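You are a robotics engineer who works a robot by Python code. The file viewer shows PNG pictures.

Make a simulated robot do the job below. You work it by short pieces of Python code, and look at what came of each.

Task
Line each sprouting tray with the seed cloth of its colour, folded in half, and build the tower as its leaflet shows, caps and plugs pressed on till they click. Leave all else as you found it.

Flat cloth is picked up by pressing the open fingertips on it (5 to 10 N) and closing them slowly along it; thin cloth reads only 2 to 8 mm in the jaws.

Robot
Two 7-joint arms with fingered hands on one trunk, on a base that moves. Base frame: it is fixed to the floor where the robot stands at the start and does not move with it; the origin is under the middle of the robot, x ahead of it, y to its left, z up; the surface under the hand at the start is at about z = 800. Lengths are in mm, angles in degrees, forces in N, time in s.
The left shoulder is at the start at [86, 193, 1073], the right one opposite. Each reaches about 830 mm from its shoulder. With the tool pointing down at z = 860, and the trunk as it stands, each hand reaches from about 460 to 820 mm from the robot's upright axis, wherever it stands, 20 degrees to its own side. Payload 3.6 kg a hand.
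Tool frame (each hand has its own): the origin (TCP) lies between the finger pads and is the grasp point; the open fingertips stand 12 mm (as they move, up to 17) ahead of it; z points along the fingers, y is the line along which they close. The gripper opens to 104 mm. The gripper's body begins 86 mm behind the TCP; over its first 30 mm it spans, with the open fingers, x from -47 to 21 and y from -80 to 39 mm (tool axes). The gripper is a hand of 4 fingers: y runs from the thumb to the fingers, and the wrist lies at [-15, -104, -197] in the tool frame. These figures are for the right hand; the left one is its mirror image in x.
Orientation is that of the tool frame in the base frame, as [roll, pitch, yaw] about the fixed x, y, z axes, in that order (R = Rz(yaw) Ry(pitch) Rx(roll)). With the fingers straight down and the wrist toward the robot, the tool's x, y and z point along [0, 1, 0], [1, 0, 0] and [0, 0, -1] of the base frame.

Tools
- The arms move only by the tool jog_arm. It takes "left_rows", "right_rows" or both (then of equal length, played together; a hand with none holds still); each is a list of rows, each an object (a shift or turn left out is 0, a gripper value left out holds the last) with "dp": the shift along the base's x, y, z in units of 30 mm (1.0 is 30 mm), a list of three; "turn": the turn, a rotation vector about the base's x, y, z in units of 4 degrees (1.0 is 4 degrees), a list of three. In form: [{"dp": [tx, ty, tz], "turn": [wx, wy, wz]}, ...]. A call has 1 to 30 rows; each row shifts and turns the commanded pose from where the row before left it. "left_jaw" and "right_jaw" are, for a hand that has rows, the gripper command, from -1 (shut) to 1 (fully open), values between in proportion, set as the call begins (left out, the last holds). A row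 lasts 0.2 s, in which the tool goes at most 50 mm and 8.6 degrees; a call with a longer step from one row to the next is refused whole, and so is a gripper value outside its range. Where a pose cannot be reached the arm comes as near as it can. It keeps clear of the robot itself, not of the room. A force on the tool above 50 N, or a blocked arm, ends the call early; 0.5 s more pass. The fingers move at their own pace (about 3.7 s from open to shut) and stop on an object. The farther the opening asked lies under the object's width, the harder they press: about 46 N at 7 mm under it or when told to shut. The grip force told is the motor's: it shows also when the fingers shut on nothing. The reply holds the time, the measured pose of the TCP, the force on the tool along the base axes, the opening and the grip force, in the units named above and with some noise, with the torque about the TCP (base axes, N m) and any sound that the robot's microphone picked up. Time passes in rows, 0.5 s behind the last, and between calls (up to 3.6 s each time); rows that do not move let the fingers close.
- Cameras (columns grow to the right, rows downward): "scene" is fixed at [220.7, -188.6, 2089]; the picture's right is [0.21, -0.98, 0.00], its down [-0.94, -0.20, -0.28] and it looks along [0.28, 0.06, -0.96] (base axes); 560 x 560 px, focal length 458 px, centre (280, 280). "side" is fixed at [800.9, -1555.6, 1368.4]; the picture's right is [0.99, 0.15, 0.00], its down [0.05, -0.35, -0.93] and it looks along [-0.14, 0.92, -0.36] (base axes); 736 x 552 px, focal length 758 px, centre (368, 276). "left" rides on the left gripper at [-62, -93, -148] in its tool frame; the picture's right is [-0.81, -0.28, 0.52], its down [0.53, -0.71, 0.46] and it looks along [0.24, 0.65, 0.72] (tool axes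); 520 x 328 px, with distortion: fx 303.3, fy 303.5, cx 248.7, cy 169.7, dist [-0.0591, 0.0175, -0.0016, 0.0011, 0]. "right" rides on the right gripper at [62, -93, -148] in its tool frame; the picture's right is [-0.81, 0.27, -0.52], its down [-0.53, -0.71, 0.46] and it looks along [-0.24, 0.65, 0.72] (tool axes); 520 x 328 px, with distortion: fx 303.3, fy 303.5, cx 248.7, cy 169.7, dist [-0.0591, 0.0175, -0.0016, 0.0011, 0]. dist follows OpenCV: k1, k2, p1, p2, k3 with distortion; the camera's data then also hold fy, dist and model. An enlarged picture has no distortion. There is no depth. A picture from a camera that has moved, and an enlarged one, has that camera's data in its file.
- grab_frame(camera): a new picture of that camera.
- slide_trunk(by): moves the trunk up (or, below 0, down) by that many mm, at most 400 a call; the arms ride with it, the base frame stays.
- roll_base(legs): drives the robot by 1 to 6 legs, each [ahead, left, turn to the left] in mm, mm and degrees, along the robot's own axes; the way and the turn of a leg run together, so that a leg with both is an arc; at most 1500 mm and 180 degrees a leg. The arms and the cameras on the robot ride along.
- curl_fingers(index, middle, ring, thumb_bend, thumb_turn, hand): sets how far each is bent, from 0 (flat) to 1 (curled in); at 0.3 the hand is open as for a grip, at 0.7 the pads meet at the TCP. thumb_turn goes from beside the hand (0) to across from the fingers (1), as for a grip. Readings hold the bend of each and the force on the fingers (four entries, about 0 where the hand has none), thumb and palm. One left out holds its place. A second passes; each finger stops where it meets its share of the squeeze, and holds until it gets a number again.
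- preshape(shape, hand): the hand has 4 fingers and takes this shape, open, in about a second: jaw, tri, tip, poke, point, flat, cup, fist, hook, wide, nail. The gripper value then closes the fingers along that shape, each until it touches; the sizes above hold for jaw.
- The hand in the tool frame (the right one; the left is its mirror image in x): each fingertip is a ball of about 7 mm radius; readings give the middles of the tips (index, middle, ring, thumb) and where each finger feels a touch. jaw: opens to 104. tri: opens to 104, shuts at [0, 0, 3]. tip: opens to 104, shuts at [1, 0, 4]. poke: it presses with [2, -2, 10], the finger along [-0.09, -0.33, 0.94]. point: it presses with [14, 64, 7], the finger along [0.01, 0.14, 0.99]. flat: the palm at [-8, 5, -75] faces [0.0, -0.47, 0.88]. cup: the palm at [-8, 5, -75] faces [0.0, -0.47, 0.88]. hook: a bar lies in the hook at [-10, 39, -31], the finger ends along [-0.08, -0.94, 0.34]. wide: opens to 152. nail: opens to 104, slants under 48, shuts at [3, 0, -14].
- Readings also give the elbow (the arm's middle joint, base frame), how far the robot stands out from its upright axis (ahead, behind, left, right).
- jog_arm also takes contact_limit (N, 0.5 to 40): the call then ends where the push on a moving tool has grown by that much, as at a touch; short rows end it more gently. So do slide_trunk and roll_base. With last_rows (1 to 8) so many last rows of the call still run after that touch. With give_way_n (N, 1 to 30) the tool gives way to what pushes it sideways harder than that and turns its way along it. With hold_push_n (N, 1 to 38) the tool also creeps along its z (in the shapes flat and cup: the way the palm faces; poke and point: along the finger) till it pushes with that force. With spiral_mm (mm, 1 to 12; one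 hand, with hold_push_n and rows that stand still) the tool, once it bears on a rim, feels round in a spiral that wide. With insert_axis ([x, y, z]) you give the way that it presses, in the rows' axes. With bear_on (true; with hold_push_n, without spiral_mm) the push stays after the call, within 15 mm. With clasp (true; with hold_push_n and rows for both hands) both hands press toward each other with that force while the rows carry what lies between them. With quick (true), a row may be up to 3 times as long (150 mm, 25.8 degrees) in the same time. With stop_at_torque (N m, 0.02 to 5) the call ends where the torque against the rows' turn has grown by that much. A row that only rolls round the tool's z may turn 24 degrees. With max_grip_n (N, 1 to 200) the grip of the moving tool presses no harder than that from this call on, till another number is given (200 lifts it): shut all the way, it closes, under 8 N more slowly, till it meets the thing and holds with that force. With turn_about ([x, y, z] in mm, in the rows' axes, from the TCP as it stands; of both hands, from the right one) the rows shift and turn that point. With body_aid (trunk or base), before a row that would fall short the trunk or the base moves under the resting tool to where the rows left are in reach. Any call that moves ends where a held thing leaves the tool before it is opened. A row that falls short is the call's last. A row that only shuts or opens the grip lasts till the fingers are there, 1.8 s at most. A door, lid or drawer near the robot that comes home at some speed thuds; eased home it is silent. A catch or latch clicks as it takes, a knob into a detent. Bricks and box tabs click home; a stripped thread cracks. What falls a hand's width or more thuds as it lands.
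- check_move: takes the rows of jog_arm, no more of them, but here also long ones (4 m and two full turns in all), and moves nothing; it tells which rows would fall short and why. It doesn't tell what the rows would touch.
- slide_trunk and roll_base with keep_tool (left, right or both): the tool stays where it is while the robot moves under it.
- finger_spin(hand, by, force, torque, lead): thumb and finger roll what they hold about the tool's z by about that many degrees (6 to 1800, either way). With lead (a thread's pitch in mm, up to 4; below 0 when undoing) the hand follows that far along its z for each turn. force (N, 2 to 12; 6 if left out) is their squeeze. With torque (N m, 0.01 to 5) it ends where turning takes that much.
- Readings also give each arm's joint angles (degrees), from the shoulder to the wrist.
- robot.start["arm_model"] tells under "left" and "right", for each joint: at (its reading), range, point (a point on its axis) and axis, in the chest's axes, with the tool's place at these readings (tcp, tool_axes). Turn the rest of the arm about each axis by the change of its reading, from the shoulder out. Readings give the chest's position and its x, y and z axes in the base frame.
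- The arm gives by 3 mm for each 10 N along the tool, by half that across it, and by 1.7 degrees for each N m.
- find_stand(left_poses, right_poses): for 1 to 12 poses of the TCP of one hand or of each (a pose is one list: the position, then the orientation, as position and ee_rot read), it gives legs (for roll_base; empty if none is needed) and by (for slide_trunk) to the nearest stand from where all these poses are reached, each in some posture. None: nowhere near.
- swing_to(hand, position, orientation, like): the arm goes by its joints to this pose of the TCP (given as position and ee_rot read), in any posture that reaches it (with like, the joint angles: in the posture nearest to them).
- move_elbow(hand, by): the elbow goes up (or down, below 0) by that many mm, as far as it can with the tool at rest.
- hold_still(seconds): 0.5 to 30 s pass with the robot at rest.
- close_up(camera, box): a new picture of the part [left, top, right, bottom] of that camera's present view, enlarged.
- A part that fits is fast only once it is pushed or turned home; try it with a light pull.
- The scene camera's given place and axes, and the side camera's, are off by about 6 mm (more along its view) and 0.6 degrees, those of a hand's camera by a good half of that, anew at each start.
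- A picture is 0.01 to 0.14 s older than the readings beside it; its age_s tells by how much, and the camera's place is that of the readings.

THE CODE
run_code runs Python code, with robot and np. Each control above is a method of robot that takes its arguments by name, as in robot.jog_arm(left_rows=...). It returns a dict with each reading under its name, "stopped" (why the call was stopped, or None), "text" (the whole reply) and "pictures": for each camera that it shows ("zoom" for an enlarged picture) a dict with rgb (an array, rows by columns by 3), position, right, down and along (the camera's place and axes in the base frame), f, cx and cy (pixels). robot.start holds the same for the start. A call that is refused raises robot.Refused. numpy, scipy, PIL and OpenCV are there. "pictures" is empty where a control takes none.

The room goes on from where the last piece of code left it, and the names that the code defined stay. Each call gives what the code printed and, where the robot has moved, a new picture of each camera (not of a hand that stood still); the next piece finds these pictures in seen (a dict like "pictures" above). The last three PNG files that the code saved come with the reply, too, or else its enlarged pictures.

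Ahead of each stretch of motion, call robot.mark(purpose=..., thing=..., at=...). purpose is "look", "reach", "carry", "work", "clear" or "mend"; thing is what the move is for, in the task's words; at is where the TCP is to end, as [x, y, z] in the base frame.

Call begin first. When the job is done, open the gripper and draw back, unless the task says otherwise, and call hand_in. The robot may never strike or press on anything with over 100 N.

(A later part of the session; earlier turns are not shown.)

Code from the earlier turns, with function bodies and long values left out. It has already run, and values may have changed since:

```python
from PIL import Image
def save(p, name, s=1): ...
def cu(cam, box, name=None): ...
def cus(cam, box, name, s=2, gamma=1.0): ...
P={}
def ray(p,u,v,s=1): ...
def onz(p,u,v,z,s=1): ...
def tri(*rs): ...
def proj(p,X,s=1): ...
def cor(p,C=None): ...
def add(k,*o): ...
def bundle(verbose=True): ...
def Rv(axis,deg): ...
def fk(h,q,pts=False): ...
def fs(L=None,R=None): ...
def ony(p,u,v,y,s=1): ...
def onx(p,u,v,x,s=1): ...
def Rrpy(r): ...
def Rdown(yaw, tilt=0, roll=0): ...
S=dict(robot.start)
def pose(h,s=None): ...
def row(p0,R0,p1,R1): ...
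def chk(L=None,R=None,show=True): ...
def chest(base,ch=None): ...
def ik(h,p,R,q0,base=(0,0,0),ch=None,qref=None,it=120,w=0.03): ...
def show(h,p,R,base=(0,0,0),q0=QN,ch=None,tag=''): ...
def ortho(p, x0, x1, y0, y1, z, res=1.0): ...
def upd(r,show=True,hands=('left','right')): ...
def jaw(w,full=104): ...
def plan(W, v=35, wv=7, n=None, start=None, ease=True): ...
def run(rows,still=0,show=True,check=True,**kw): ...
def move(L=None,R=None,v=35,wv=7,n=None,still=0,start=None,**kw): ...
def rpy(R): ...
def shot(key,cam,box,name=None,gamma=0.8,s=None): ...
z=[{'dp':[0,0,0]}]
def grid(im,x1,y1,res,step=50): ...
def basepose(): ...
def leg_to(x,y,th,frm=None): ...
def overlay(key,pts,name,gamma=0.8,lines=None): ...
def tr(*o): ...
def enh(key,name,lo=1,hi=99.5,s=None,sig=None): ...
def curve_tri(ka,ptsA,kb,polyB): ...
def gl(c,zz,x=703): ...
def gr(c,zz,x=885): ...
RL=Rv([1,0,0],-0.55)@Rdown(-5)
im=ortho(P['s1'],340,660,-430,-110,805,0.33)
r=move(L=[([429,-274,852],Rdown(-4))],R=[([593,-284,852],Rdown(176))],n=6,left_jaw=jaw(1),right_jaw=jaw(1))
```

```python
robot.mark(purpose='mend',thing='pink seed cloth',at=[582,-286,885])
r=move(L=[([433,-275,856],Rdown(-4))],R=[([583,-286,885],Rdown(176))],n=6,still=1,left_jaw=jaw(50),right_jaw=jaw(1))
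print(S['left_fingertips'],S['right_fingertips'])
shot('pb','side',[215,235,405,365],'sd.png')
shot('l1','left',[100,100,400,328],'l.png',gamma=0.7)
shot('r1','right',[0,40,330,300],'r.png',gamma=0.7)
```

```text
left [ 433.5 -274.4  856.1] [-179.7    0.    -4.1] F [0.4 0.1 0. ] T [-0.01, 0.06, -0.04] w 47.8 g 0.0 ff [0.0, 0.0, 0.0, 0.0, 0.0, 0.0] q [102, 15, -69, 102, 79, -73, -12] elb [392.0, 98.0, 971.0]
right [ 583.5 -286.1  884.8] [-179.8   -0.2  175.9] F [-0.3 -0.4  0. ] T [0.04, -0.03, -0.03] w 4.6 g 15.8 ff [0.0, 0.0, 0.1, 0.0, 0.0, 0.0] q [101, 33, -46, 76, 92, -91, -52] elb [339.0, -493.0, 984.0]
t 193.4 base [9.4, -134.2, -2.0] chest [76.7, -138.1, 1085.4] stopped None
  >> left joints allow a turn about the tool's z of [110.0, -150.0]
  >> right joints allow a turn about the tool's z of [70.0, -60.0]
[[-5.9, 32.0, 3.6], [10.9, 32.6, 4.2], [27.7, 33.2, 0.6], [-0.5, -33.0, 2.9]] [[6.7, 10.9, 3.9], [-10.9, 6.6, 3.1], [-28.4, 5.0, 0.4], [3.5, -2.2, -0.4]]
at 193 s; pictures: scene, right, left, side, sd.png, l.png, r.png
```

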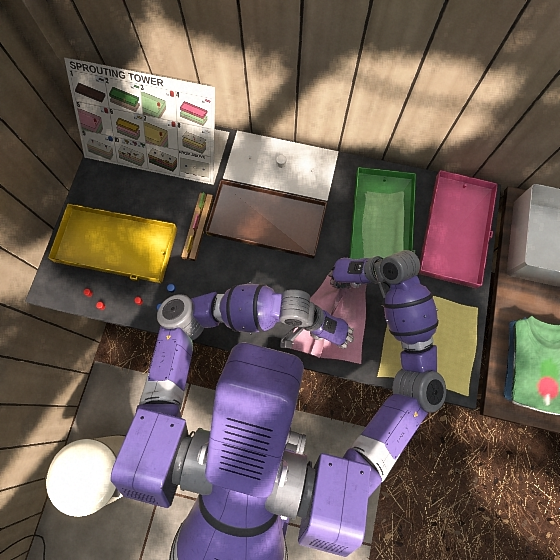

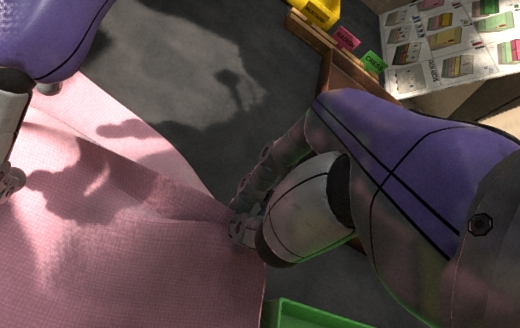

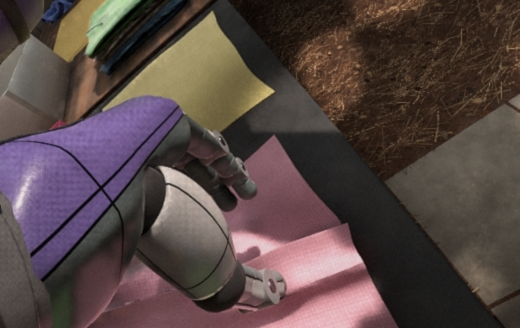

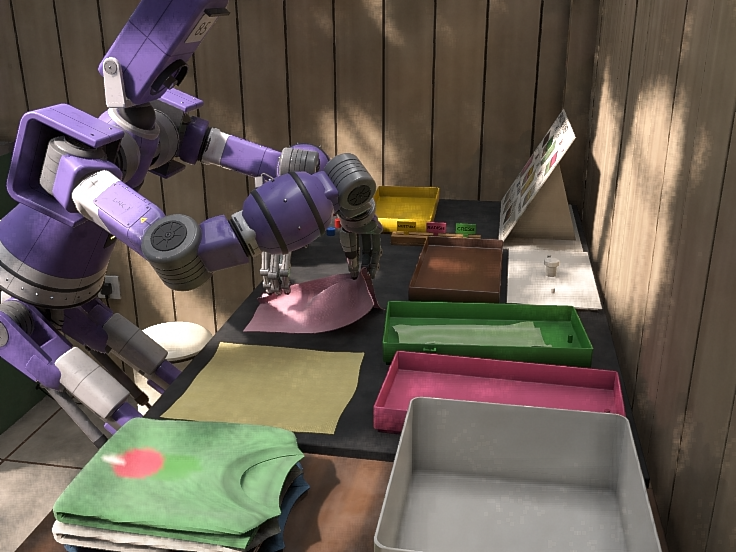

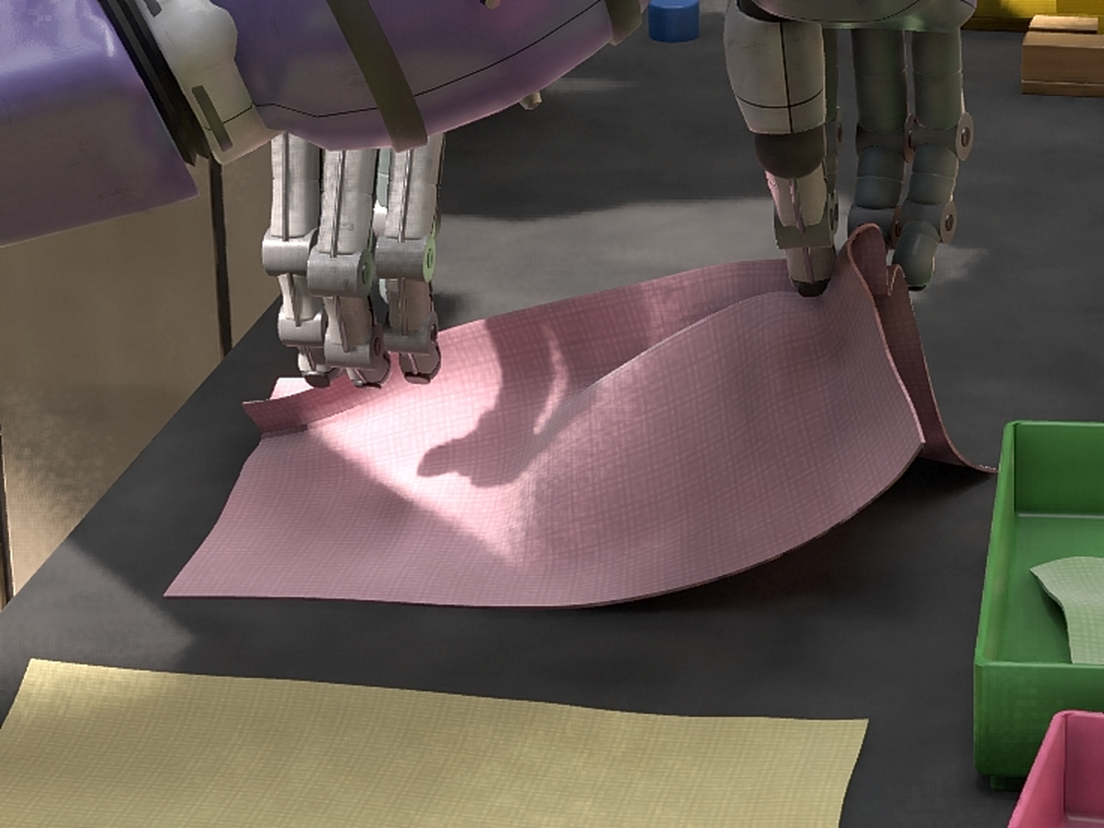

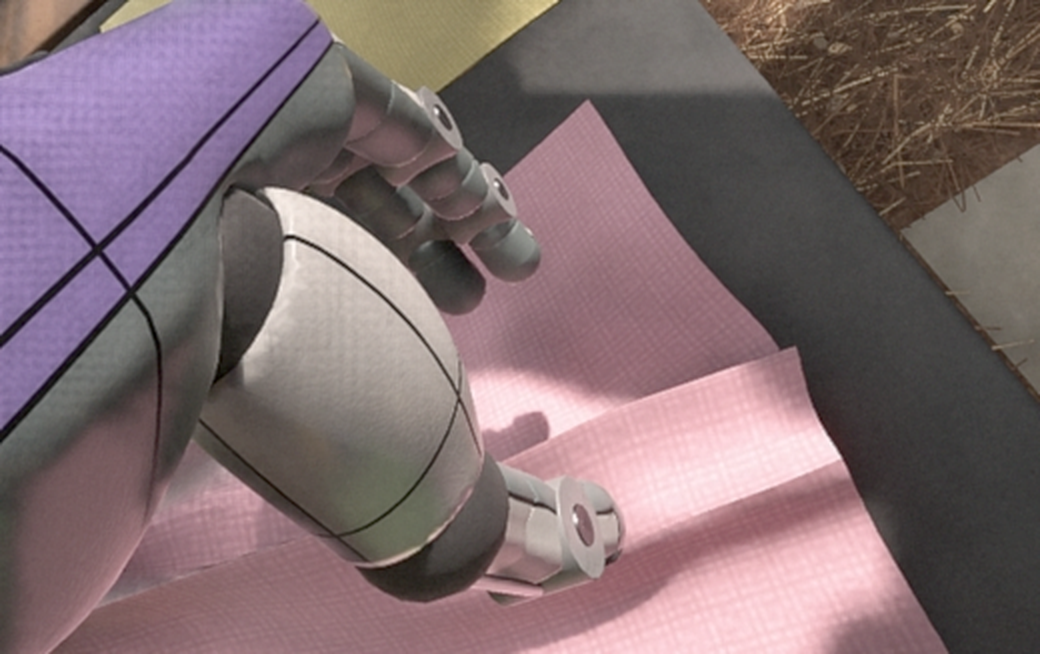

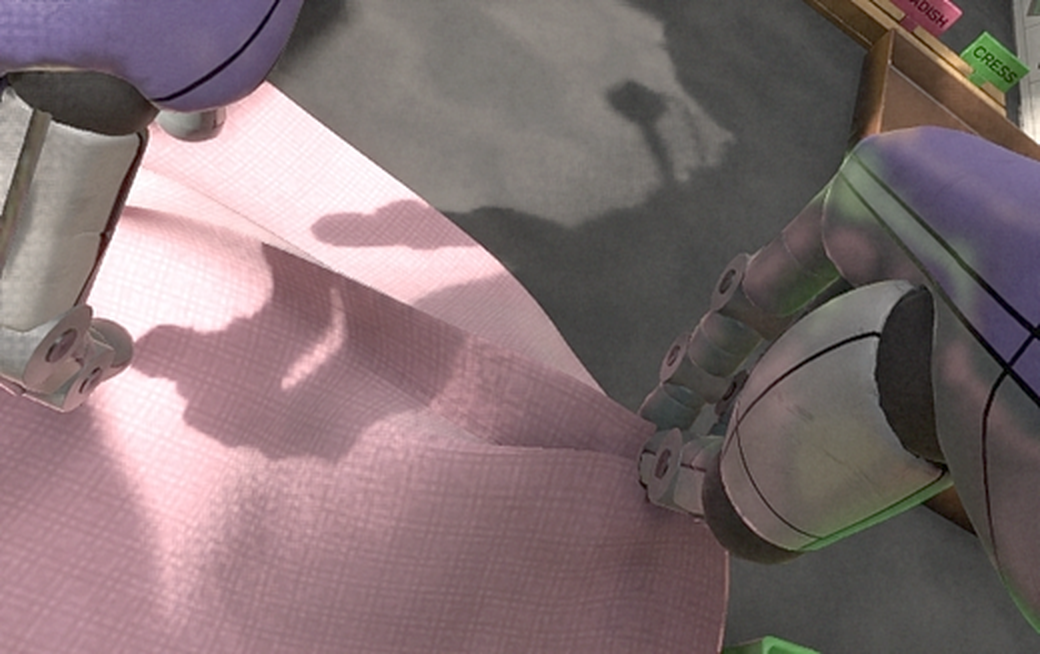

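```python
shot('s1','scene',[265,270,385,380],'s.png',gamma=0.7)
im=ortho(P['s1'],350,640,-400,-140,805,0.3); Image.fromarray(grid(im,640,-140,0.3,25)).save('o.png')
print('crest end',tr(('pb',243,402),('l1',797,347)))
print('corner',tr(('pb',165,596),('l1',588,100)))
print('small crest',tr(('pb',277,378),('l1',842,461)))
c=cor(P['pb']); 
for u,v in [(243,402),(330,388),(440,330),(490,317),(600,292),(700,268)]: print(u,v,ony(c,u,v,-268,1.5).round(1))
```

```text
crest end (array([ 385.4, -261.5,  816.4]), array([1.2, 1.2]))
corner (array([ 395.5, -380.1,  801.1]), array([1.2, 1.2]))
small crest (array([ 390.5, -236. ,  815.2]), array([2.2, 2.2]))
243 402 [ 386.2 -268.   819.1]
330 388 [ 416.  -268.   825.9]
440 330 [ 453.8 -268.   848.4]
490 317 [ 470.5 -268.   853.8]
600 292 [ 507.  -268.   864.5]
700 268 [ 539.8 -268.   874.5]
at 193 s; pictures: s.png, o.png
```

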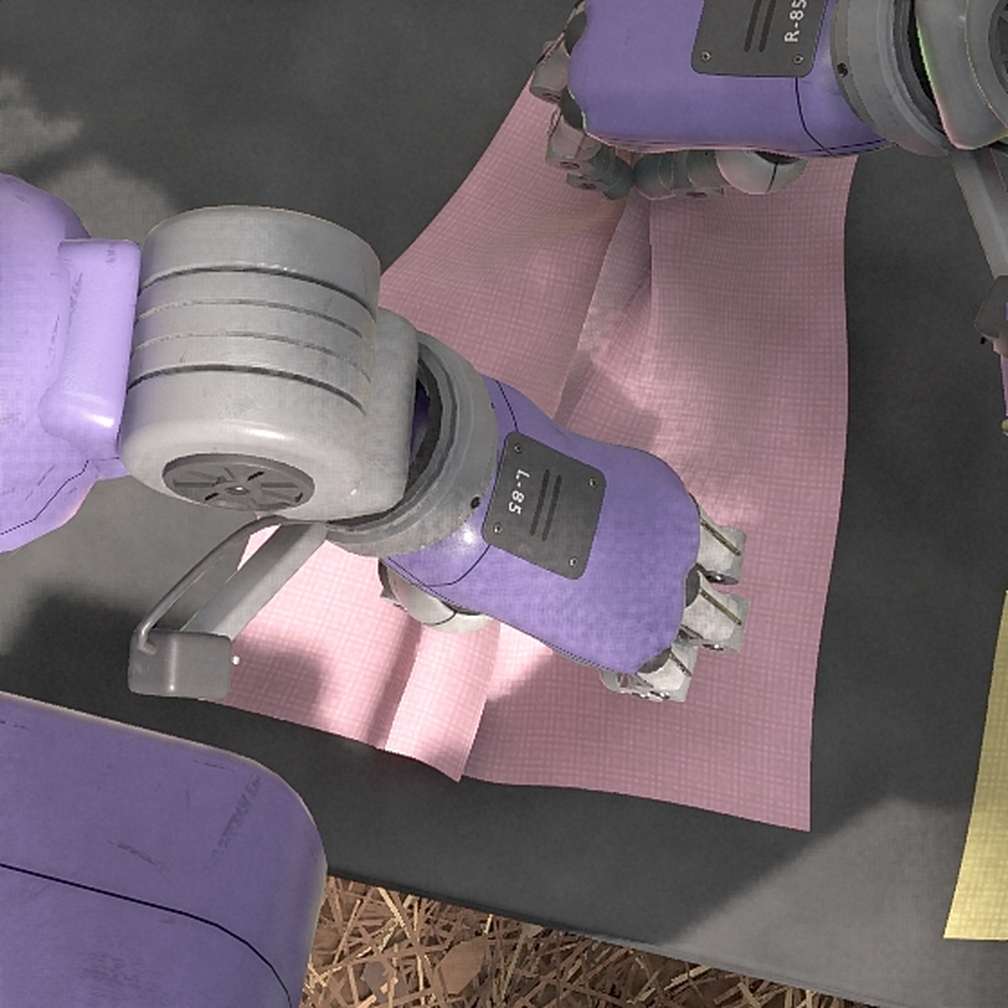

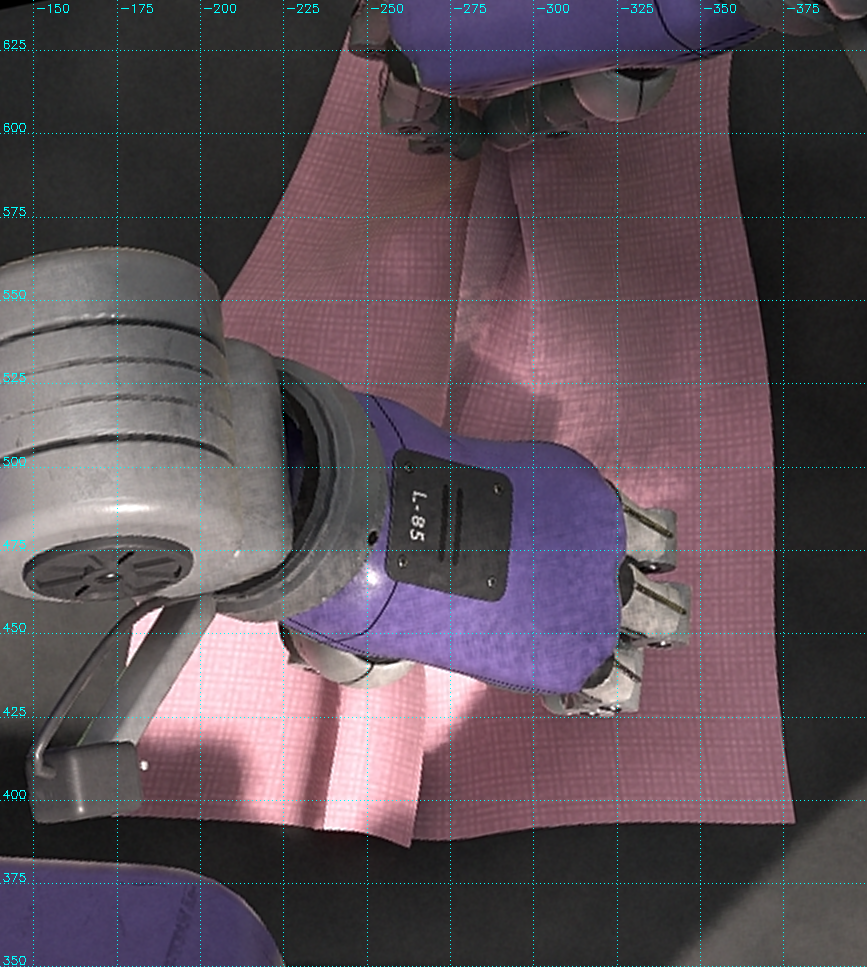

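```python
robot.mark(purpose='reach',thing='pink seed cloth',at=[430,-263,812])
RL=Rv([1,0,0],-0.3)@Rdown(-4)
r=move(L=[([431,-264,848],RL),([430,-263,815],RL)],n=7,left_jaw=jaw(34),show=False)
r=robot.jog_arm(left_rows=z*3,hold_push_n=5,left_jaw=jaw(34)); upd(r,True,['left'])
print(S['left_fingertips'])
shot('pb','side',[215,235,405,365],'sd.png')
shot('s1','scene',[265,270,385,380])
im=ortho(P['s1'],350,640,-400,-140,805,0.3); Image.fromarray(grid(im,640,-140,0.3,25)).save('o.png')
shot('l1','left',[150,100,400,328],'l.png',gamma=0.7)
```

```text
left [ 428.9 -262.8  812.8] [179.4  -0.3  -3.8] F [-0.2  0.5  7.1] T [0.19, -0.01, 0.02] w 32.6 g 0.1 ff [0.0, 0.0, 0.1, 0.1, 1.6, 0.0] q [97, 18, -71, 104, 75, -69, -14] elb [378.0, 115.0, 944.0]
t 196.5 base [9.4, -134.1, -2.0] chest [76.2, -137.9, 1085.5] stopped None
  >> left_mean force [-0.12, 0.02, 2.16]
  >> left_touch [None, None, None, [-3.7, -29.2, 12.4]]
  >> right_mean force [-0.31, -0.17, -0.01]
  >> left joints allow a turn about the tool's z of [80.0, -170.0]
[[-5.7, 24.1, 3.9], [11.0, 24.4, 4.4], [27.5, 24.6, 1.1], [-0.2, -24.5, 3.2]]
at 197 s; pictures: scene, left, side, sd.png, o.png, l.png
```

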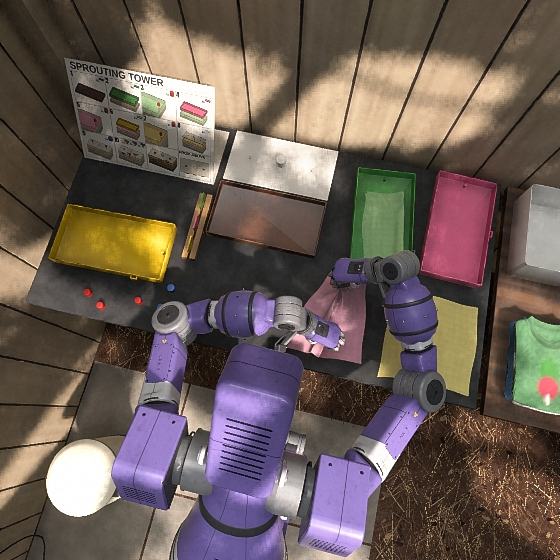

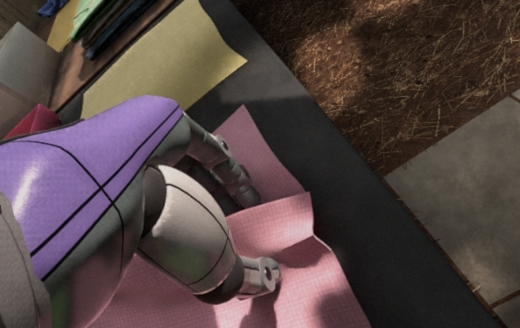

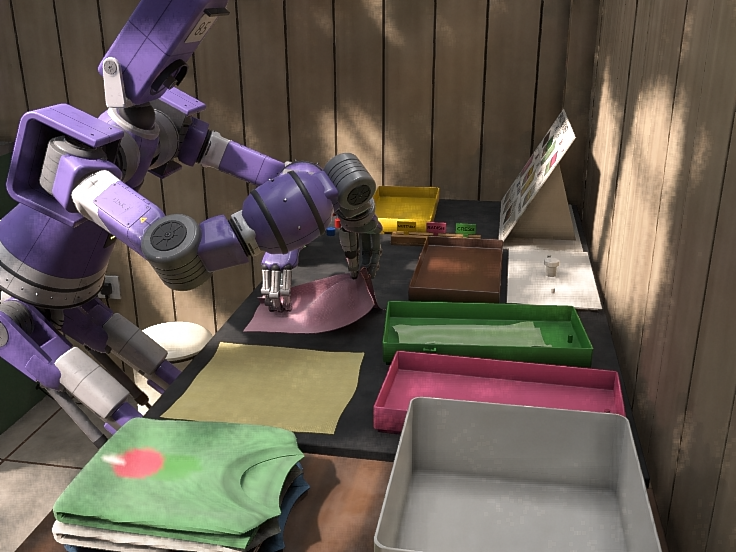

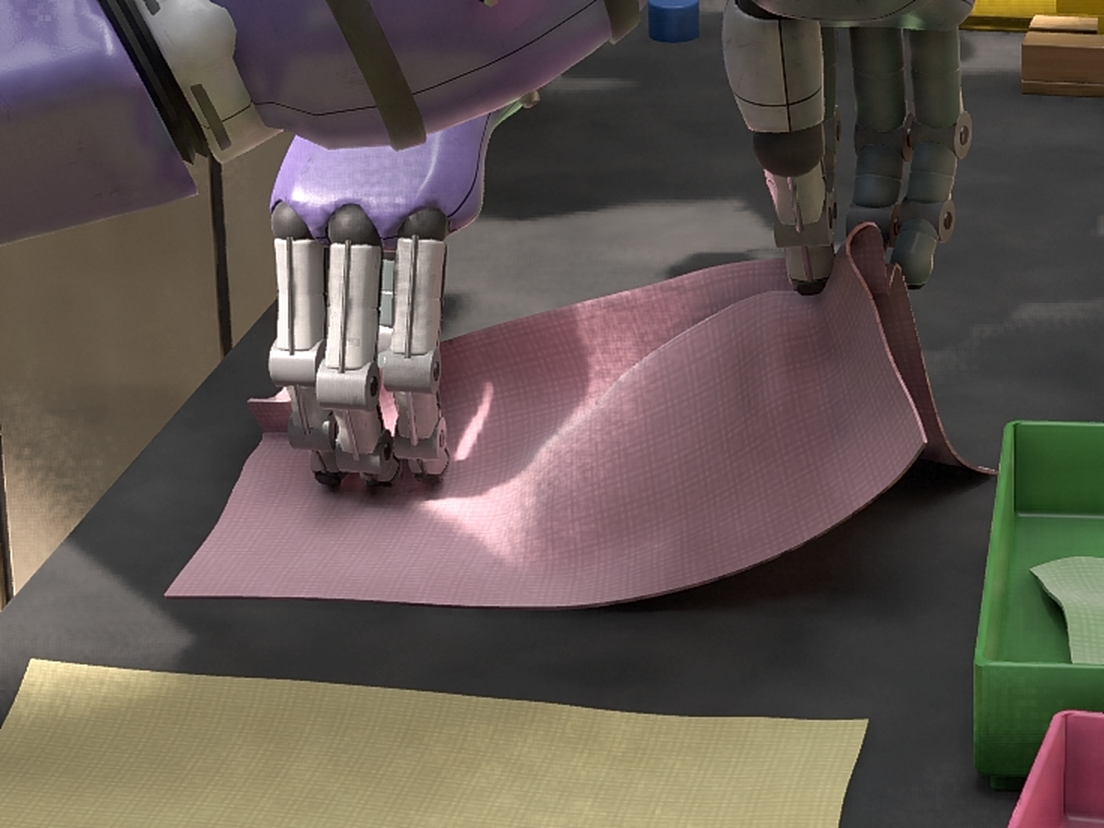

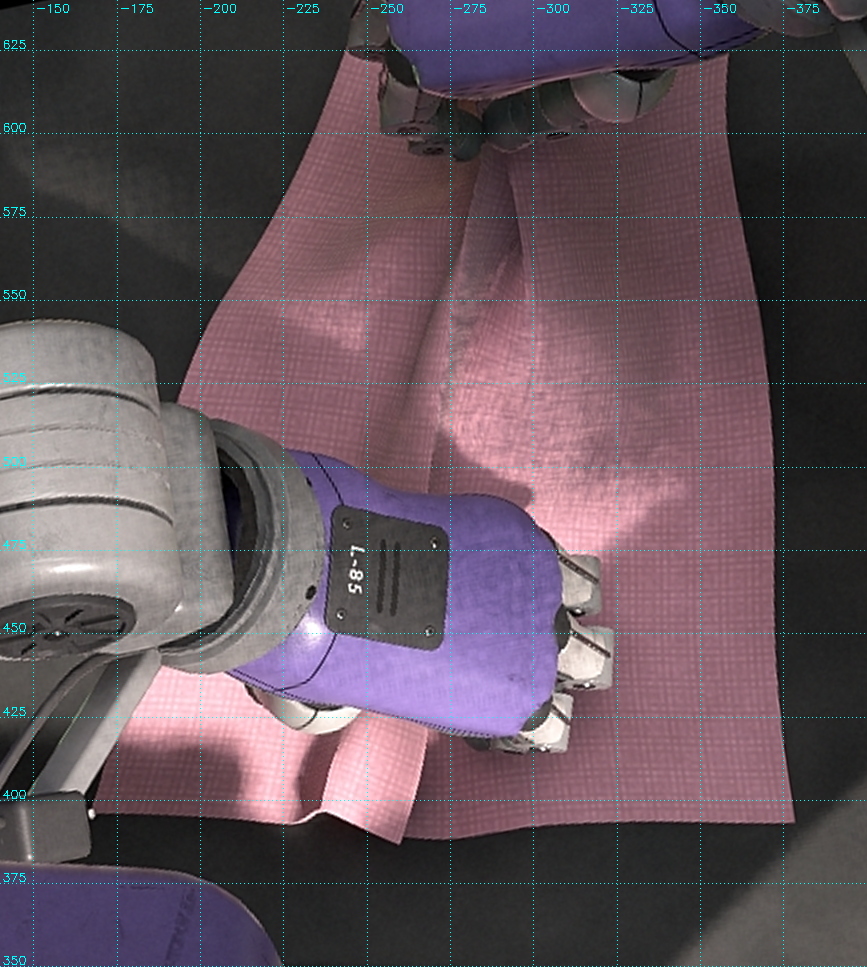

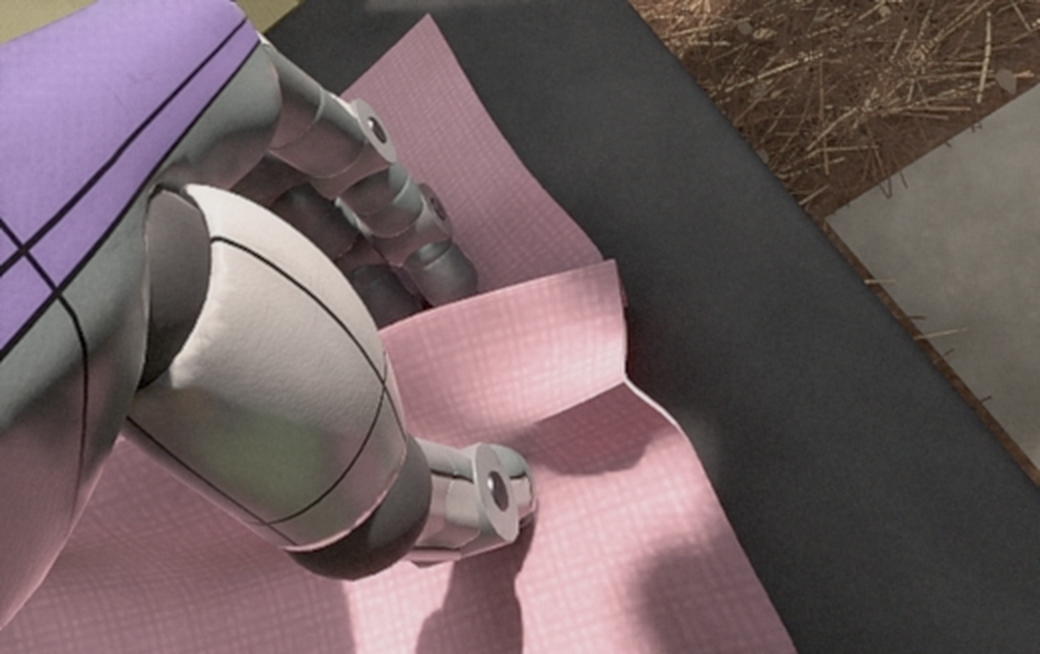

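```python
robot.mark(purpose='work',thing='pink seed cloth',at=[429,-263,812])
r=robot.jog_arm(left_rows=[{'turn':[1.6/4,0,0]}],hold_push_n=4.5,left_jaw=jaw(34)); upd(r,True,['left'])
r=robot.jog_arm(left_rows=z*7,hold_push_n=4.5,left_jaw=jaw(1),max_grip_n=16); upd(r)
print(S['left_fingertips'])
shot('pb','side',[215,235,405,365],'sd.png')
shot('s1','scene',[265,270,385,380])
im=ortho(P['s1'],350,640,-400,-140,805,0.3); Image.fromarray(grid(im,640,-140,0.3,25)).save('o.png')
shot('l1','left',[150,100,400,328],'l.png',gamma=0.7)
```

```text
left [ 428.9 -263.9  812.8] [-179.4    0.    -3.8] F [0.1 0.9 4.6] T [-0.05, 0.01, -0.01] w 35.2 g 0.2 ff [0.1, 0.0, 0.0, 0.0, 0.0, 0.0] q [98, 17, -71, 104, 75, -70, -13] elb [381.0, 110.0, 947.0]
t 197.2 base [9.4, -134.2, -2.0] chest [76.4, -137.9, 1085.4] stopped None
  >> left joints allow a turn about the tool's z of [80.0, -170.0]
left [ 429.5 -264.7  814.5] [-179.2   -0.1   -3.9] F [ 0.9 -1.7  4.5] T [0.01, -0.05, -0.03] w 0.0 g 15.7 ff [0.0, 0.0, 0.1, 0.1, 0.0, 0.1] q [98, 17, -71, 104, 75, -70, -13] elb [381.0, 109.0, 948.0]
right [ 583.1 -286.1  884.9] [-179.8   -0.2  175.9] F [-0.8 -0.1 -0.3] T [0.01, -0.03, -0.02] w 4.6 g 16.2 ff [0.0, 0.1, 0.0, 0.0, 0.0, 0.0] q [101, 33, -46, 76, 92, -91, -52] elb [339.0, -493.0, 984.0]
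t 200.6 base [9.4, -134.2, -2.0] chest [76.5, -138.1, 1085.4] stopped None
  >> left_mean force [0.46, -1.82, 4.95]
  >> right_mean force [-0.86, -0.08, -0.35]
  >> left joints allow a turn about the tool's z of [80.0, -170.0]
[[-5.7, 14.9, 3.3], [10.8, 5.8, 6.0], [26.9, 4.5, -0.8], [-1.3, -3.7, 2.8]]
at 201 s; pictures: scene, left, side, sd.png, o.png, l.png
```

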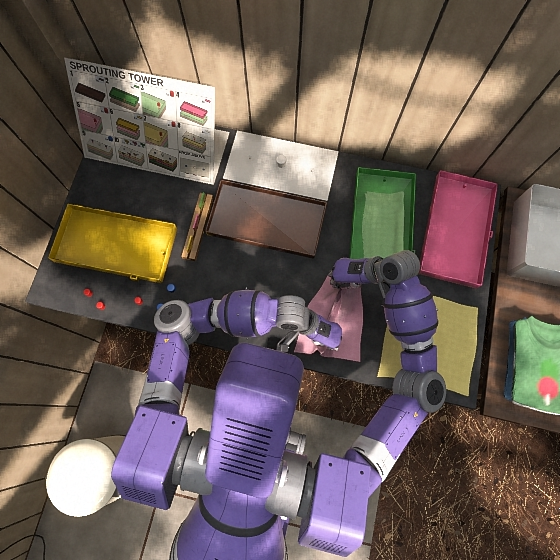

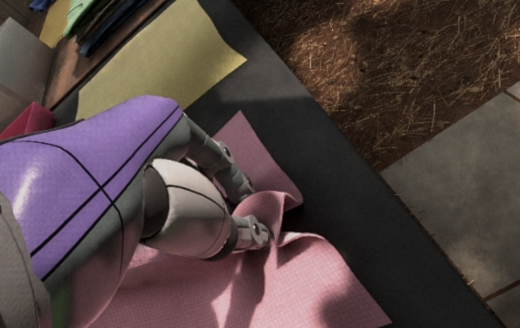

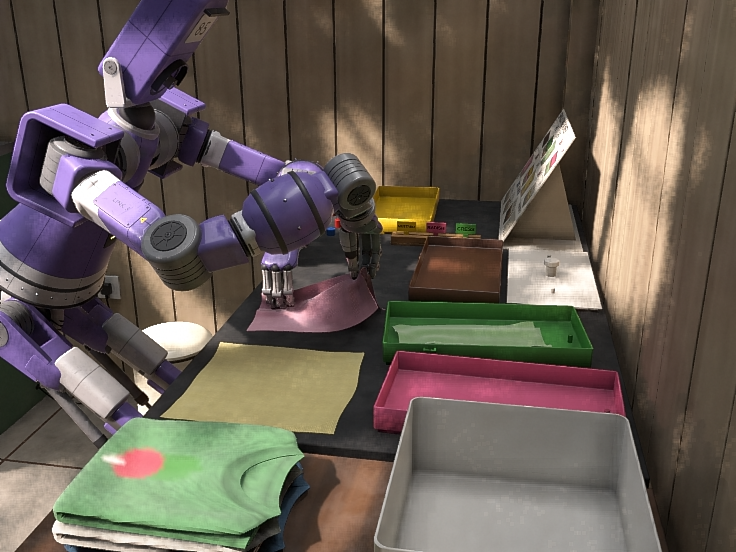

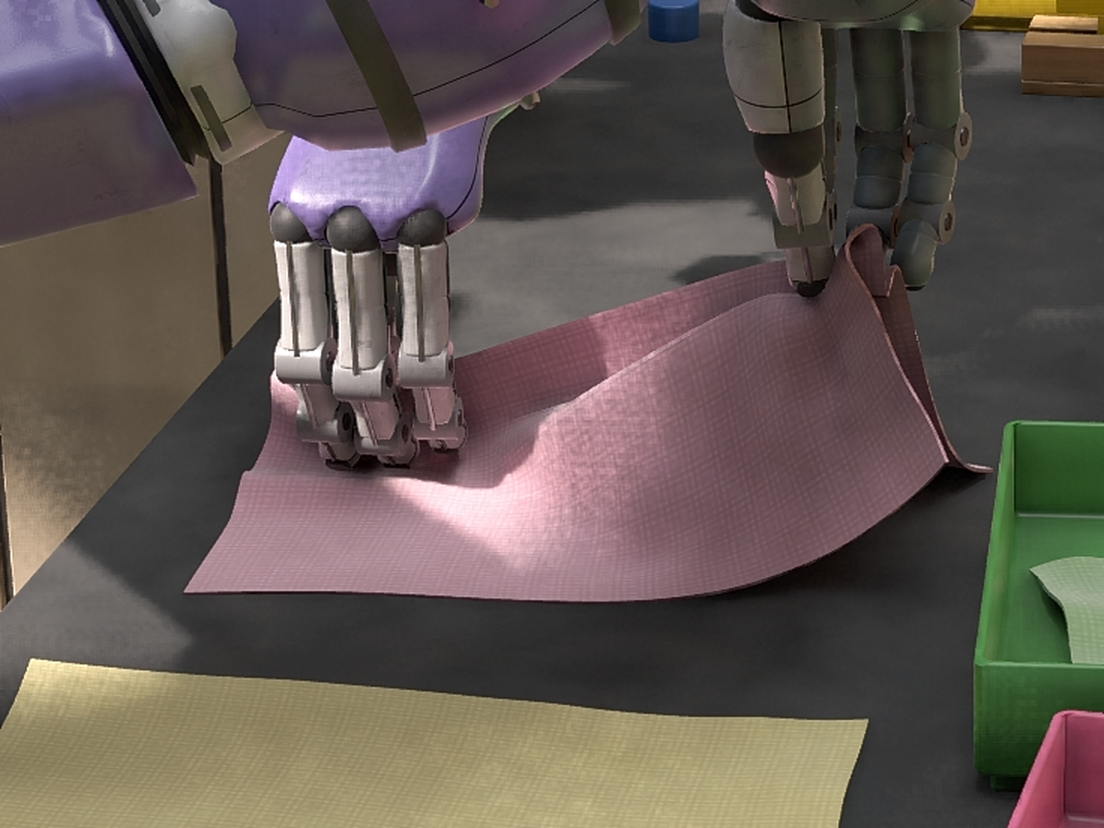

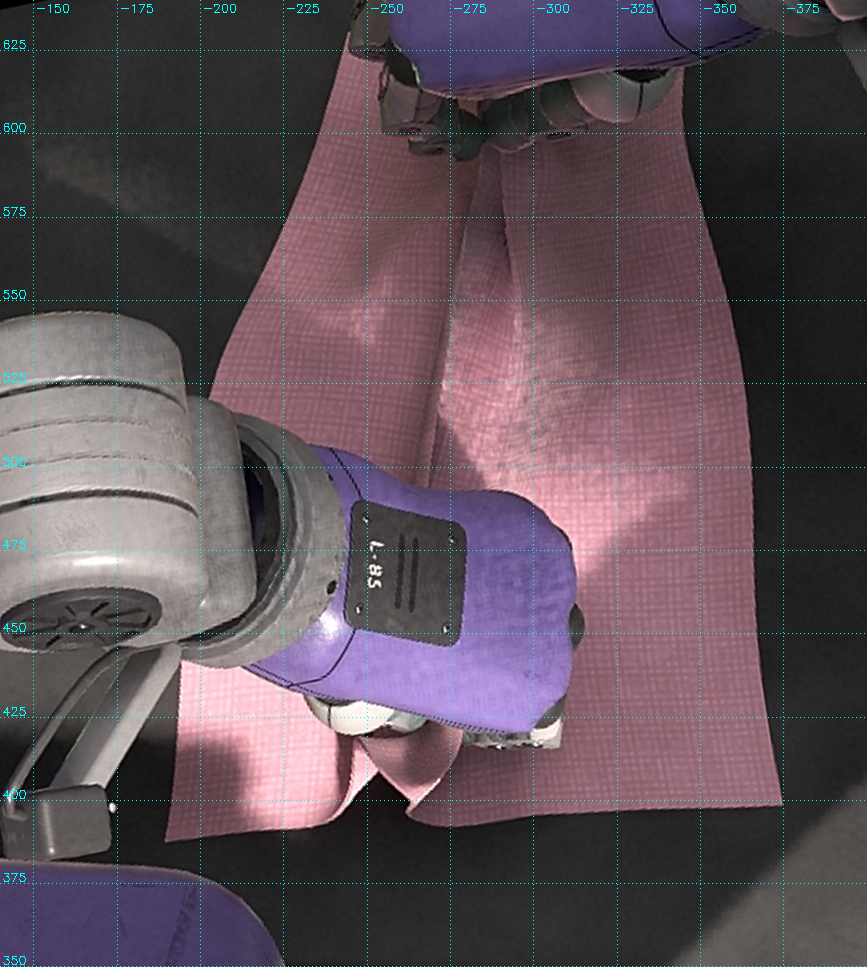

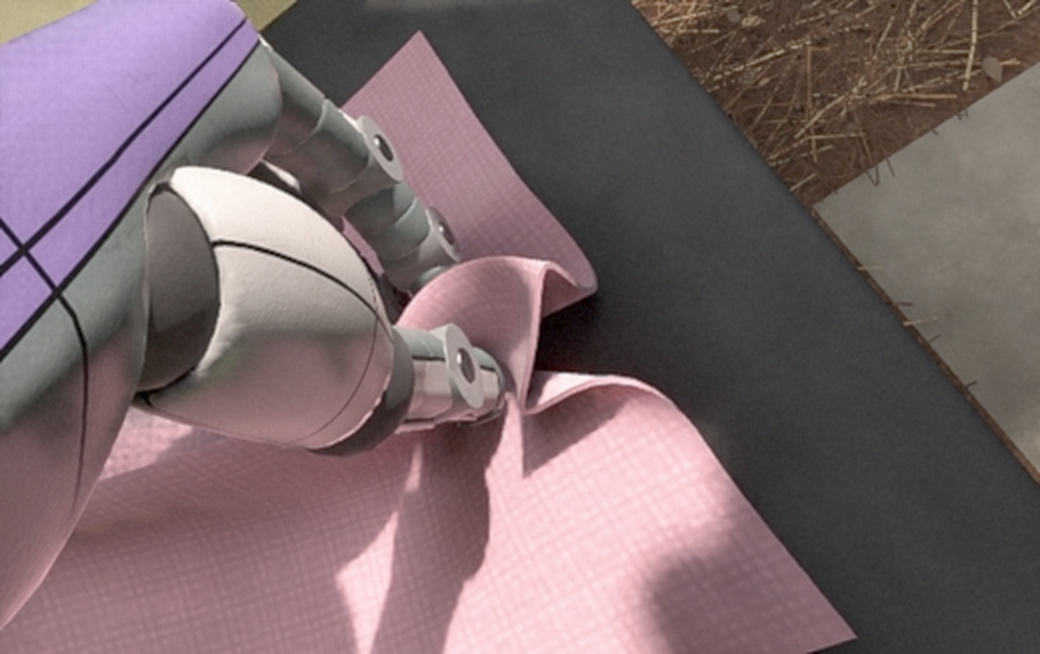

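```python
robot.mark(purpose='carry',thing='pink seed cloth',at=[428,-270,945])
r=move(L=[([429,-267,880],Rdown(-4)),([429,-270,945],Rdown(-4))],R=[([590,-284,905],Rdown(176)),([593,-281.5,945],Rdown(176))],v=16,left_jaw=jaw(1),right_jaw=jaw(1))
print(S['left_fingertips'],S['right_fingertips'])
shot('pb','side',[215,215,405,345],'sd.png')
shot('l1','left',[100,100,400,328],'l.png',gamma=0.7)
shot('r1','right',[0,40,330,328],'r.png',gamma=0.7)
```

```text
left [ 428.8 -268.4  942.8] [-179.7    0.4   -3.8] F [-0.1 -0.2  0.1] T [0.04, -0.05, 0.02] w 0.0 g 16.5 ff [0.0, 0.0, 0.0, 0.0, 0.0, 0.0] q [110, 13, -62, 103, 86, -81, -7] elb [405.0, 90.0, 1013.0]
right [ 593.1 -281.3  945.4] [-180.     0.3  175.9] F [-0.4 -0.3  0.1] T [0.03, -0.03, -0.02] w 4.6 g 15.6 ff [0.0, 0.0, 0.0, 0.0, 0.0, 0.0] q [108, 30, -45, 72, 93, -96, -50] elb [356.0, -480.0, 1017.0]
t 203.2 base [9.4, -134.2, -2.0] chest [76.6, -138.1, 1085.4] stopped None
  >> left joints allow a turn about the tool's z of [110.0, -160.0]
  >> right joints allow a turn about the tool's z of [80.0, -40.0]
[[-5.7, 14.9, 3.3], [10.8, 5.8, 6.0], [26.9, 4.5, -0.8], [-2.3, -2.1, 2.7]] [[6.7, 10.9, 3.9], [-10.9, 6.6, 3.1], [-28.4, 5.0, 0.4], [3.5, -2.2, -0.4]]
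at 204 s; pictures: scene, right, left, side, sd.png, l.png, r.png
```

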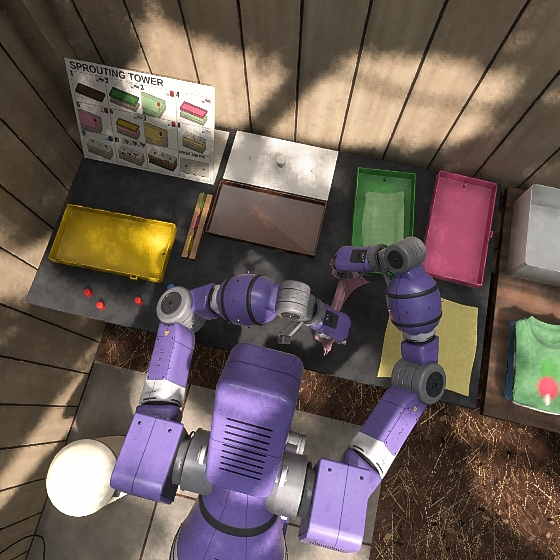

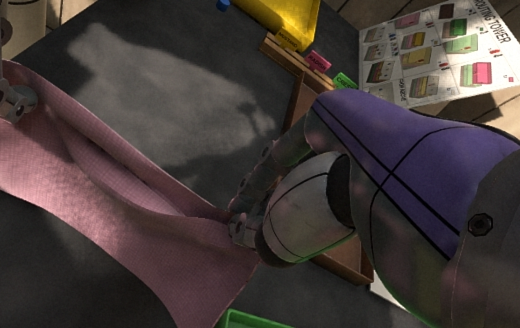

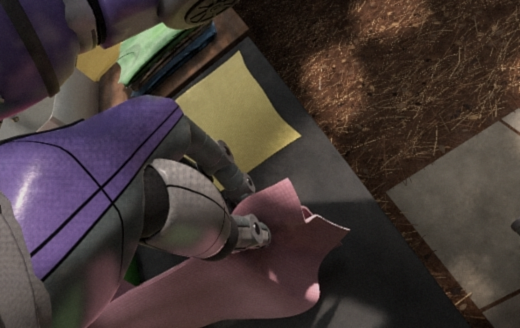

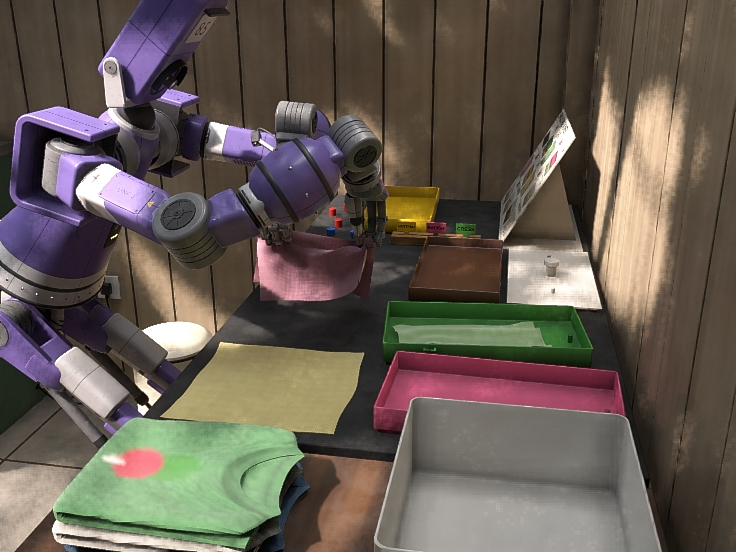

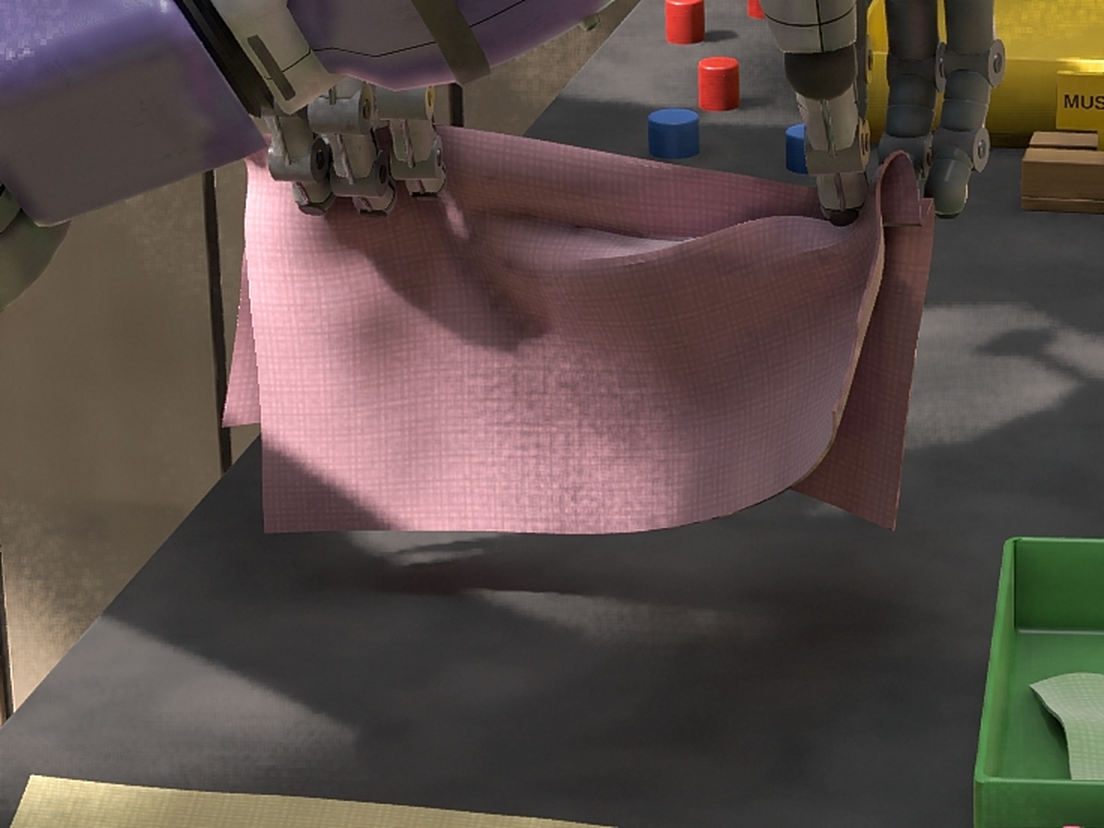

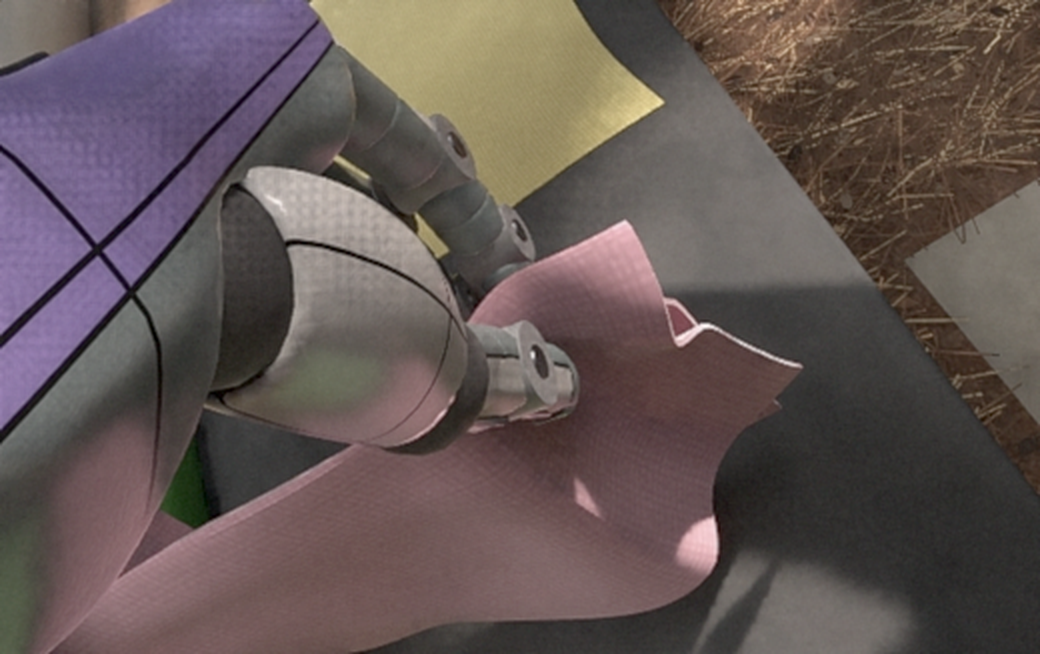

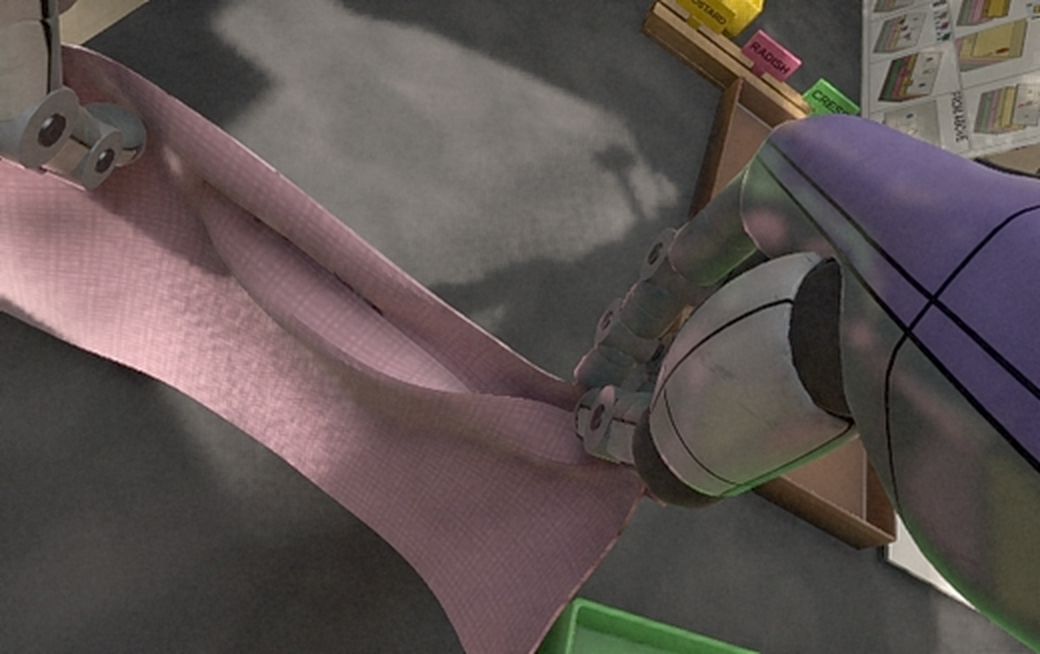

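```python
print('near +y corner',tr(('pb',222,427),('l1',803,366)))
print('near -y corner',tr(('pb',265,532),('l1',781,406)))
c=cor(P['pb'])
for n,(u,v,y) in dict(mid=(550,533,-285),farp=(894,529,-272),crestL=(440,127,-268),crestR=(800,186,-275),arch=(897,151,-283),farm=(833,412,-335)).items(): print(n,ony(c,u,v,y,1.5).round(1))
shot('s1','scene',[290,245,390,375],'s.png',gamma=0.6)
shot('s2','scene',[400,150,520,300],'s2.png',gamma=0.8)
B=(298,-430,2)
for y,zz in [(-505,945),(-525,915),(-630,829)]:
    show('left',[740,y+6,zz],Rdown(-3.5),B,q0=np.array(S['left_joint angles']))
    show('right',[904,y-4,zz],Rdown(176.5),B,q0=np.array(S['right_joint angles']))
```

```text
near +y corner (array([ 383.6, -271.9,  852.6]), array([1.3, 1.3]))
near -y corner (array([ 398.1, -278.3,  819.3]), array([1.3, 1.3]))
mid [ 493.4 -285.   827.4]
farp [ 602.8 -272.   830.2]
crestL [ 458.1 -268.   956.4]
crestR [ 574.1 -275.   944.7]
arch [ 605.8 -283.   960. ]
farm [ 594.2 -335.   893.5]
 left [ 740 -499  945] q [115.  20. -66. 102.  96. -76. -15.] err 0.0 0.0 marg 39 d 422 elb [ 674. -140. 1037.]
 right [ 904 -509  945] q [115.  31. -59.  70. 101. -87. -47.] err 0.0 0.0 marg 28 d 526 elb [ 675. -748. 1045.]
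 left [ 740 -519  915] q [112.  18. -69. 101.  92. -74. -15.] err 0.0 0.0 marg 41 d 426 elb [ 676. -155. 1020.]
 right [ 904 -529  915] q [112.  34. -59.  71. 100. -85. -50.] err 0.0 0.0 marg 30 d 523 elb [ 667. -762. 1028.]
 left [ 740 -624  829] q [106.   1. -76.  85.  80. -66. -16.] err 0.0 0.0 marg 24 d 481 elb [ 677. -248.  980.]
 right [ 904 -634  829] q [101.  42. -55.  65. 101. -85. -67.] err 0.0 0.0 marg 30 d 537 elb [ 632. -802.  992.]
at 204 s; pictures: s.png, s2.png
```

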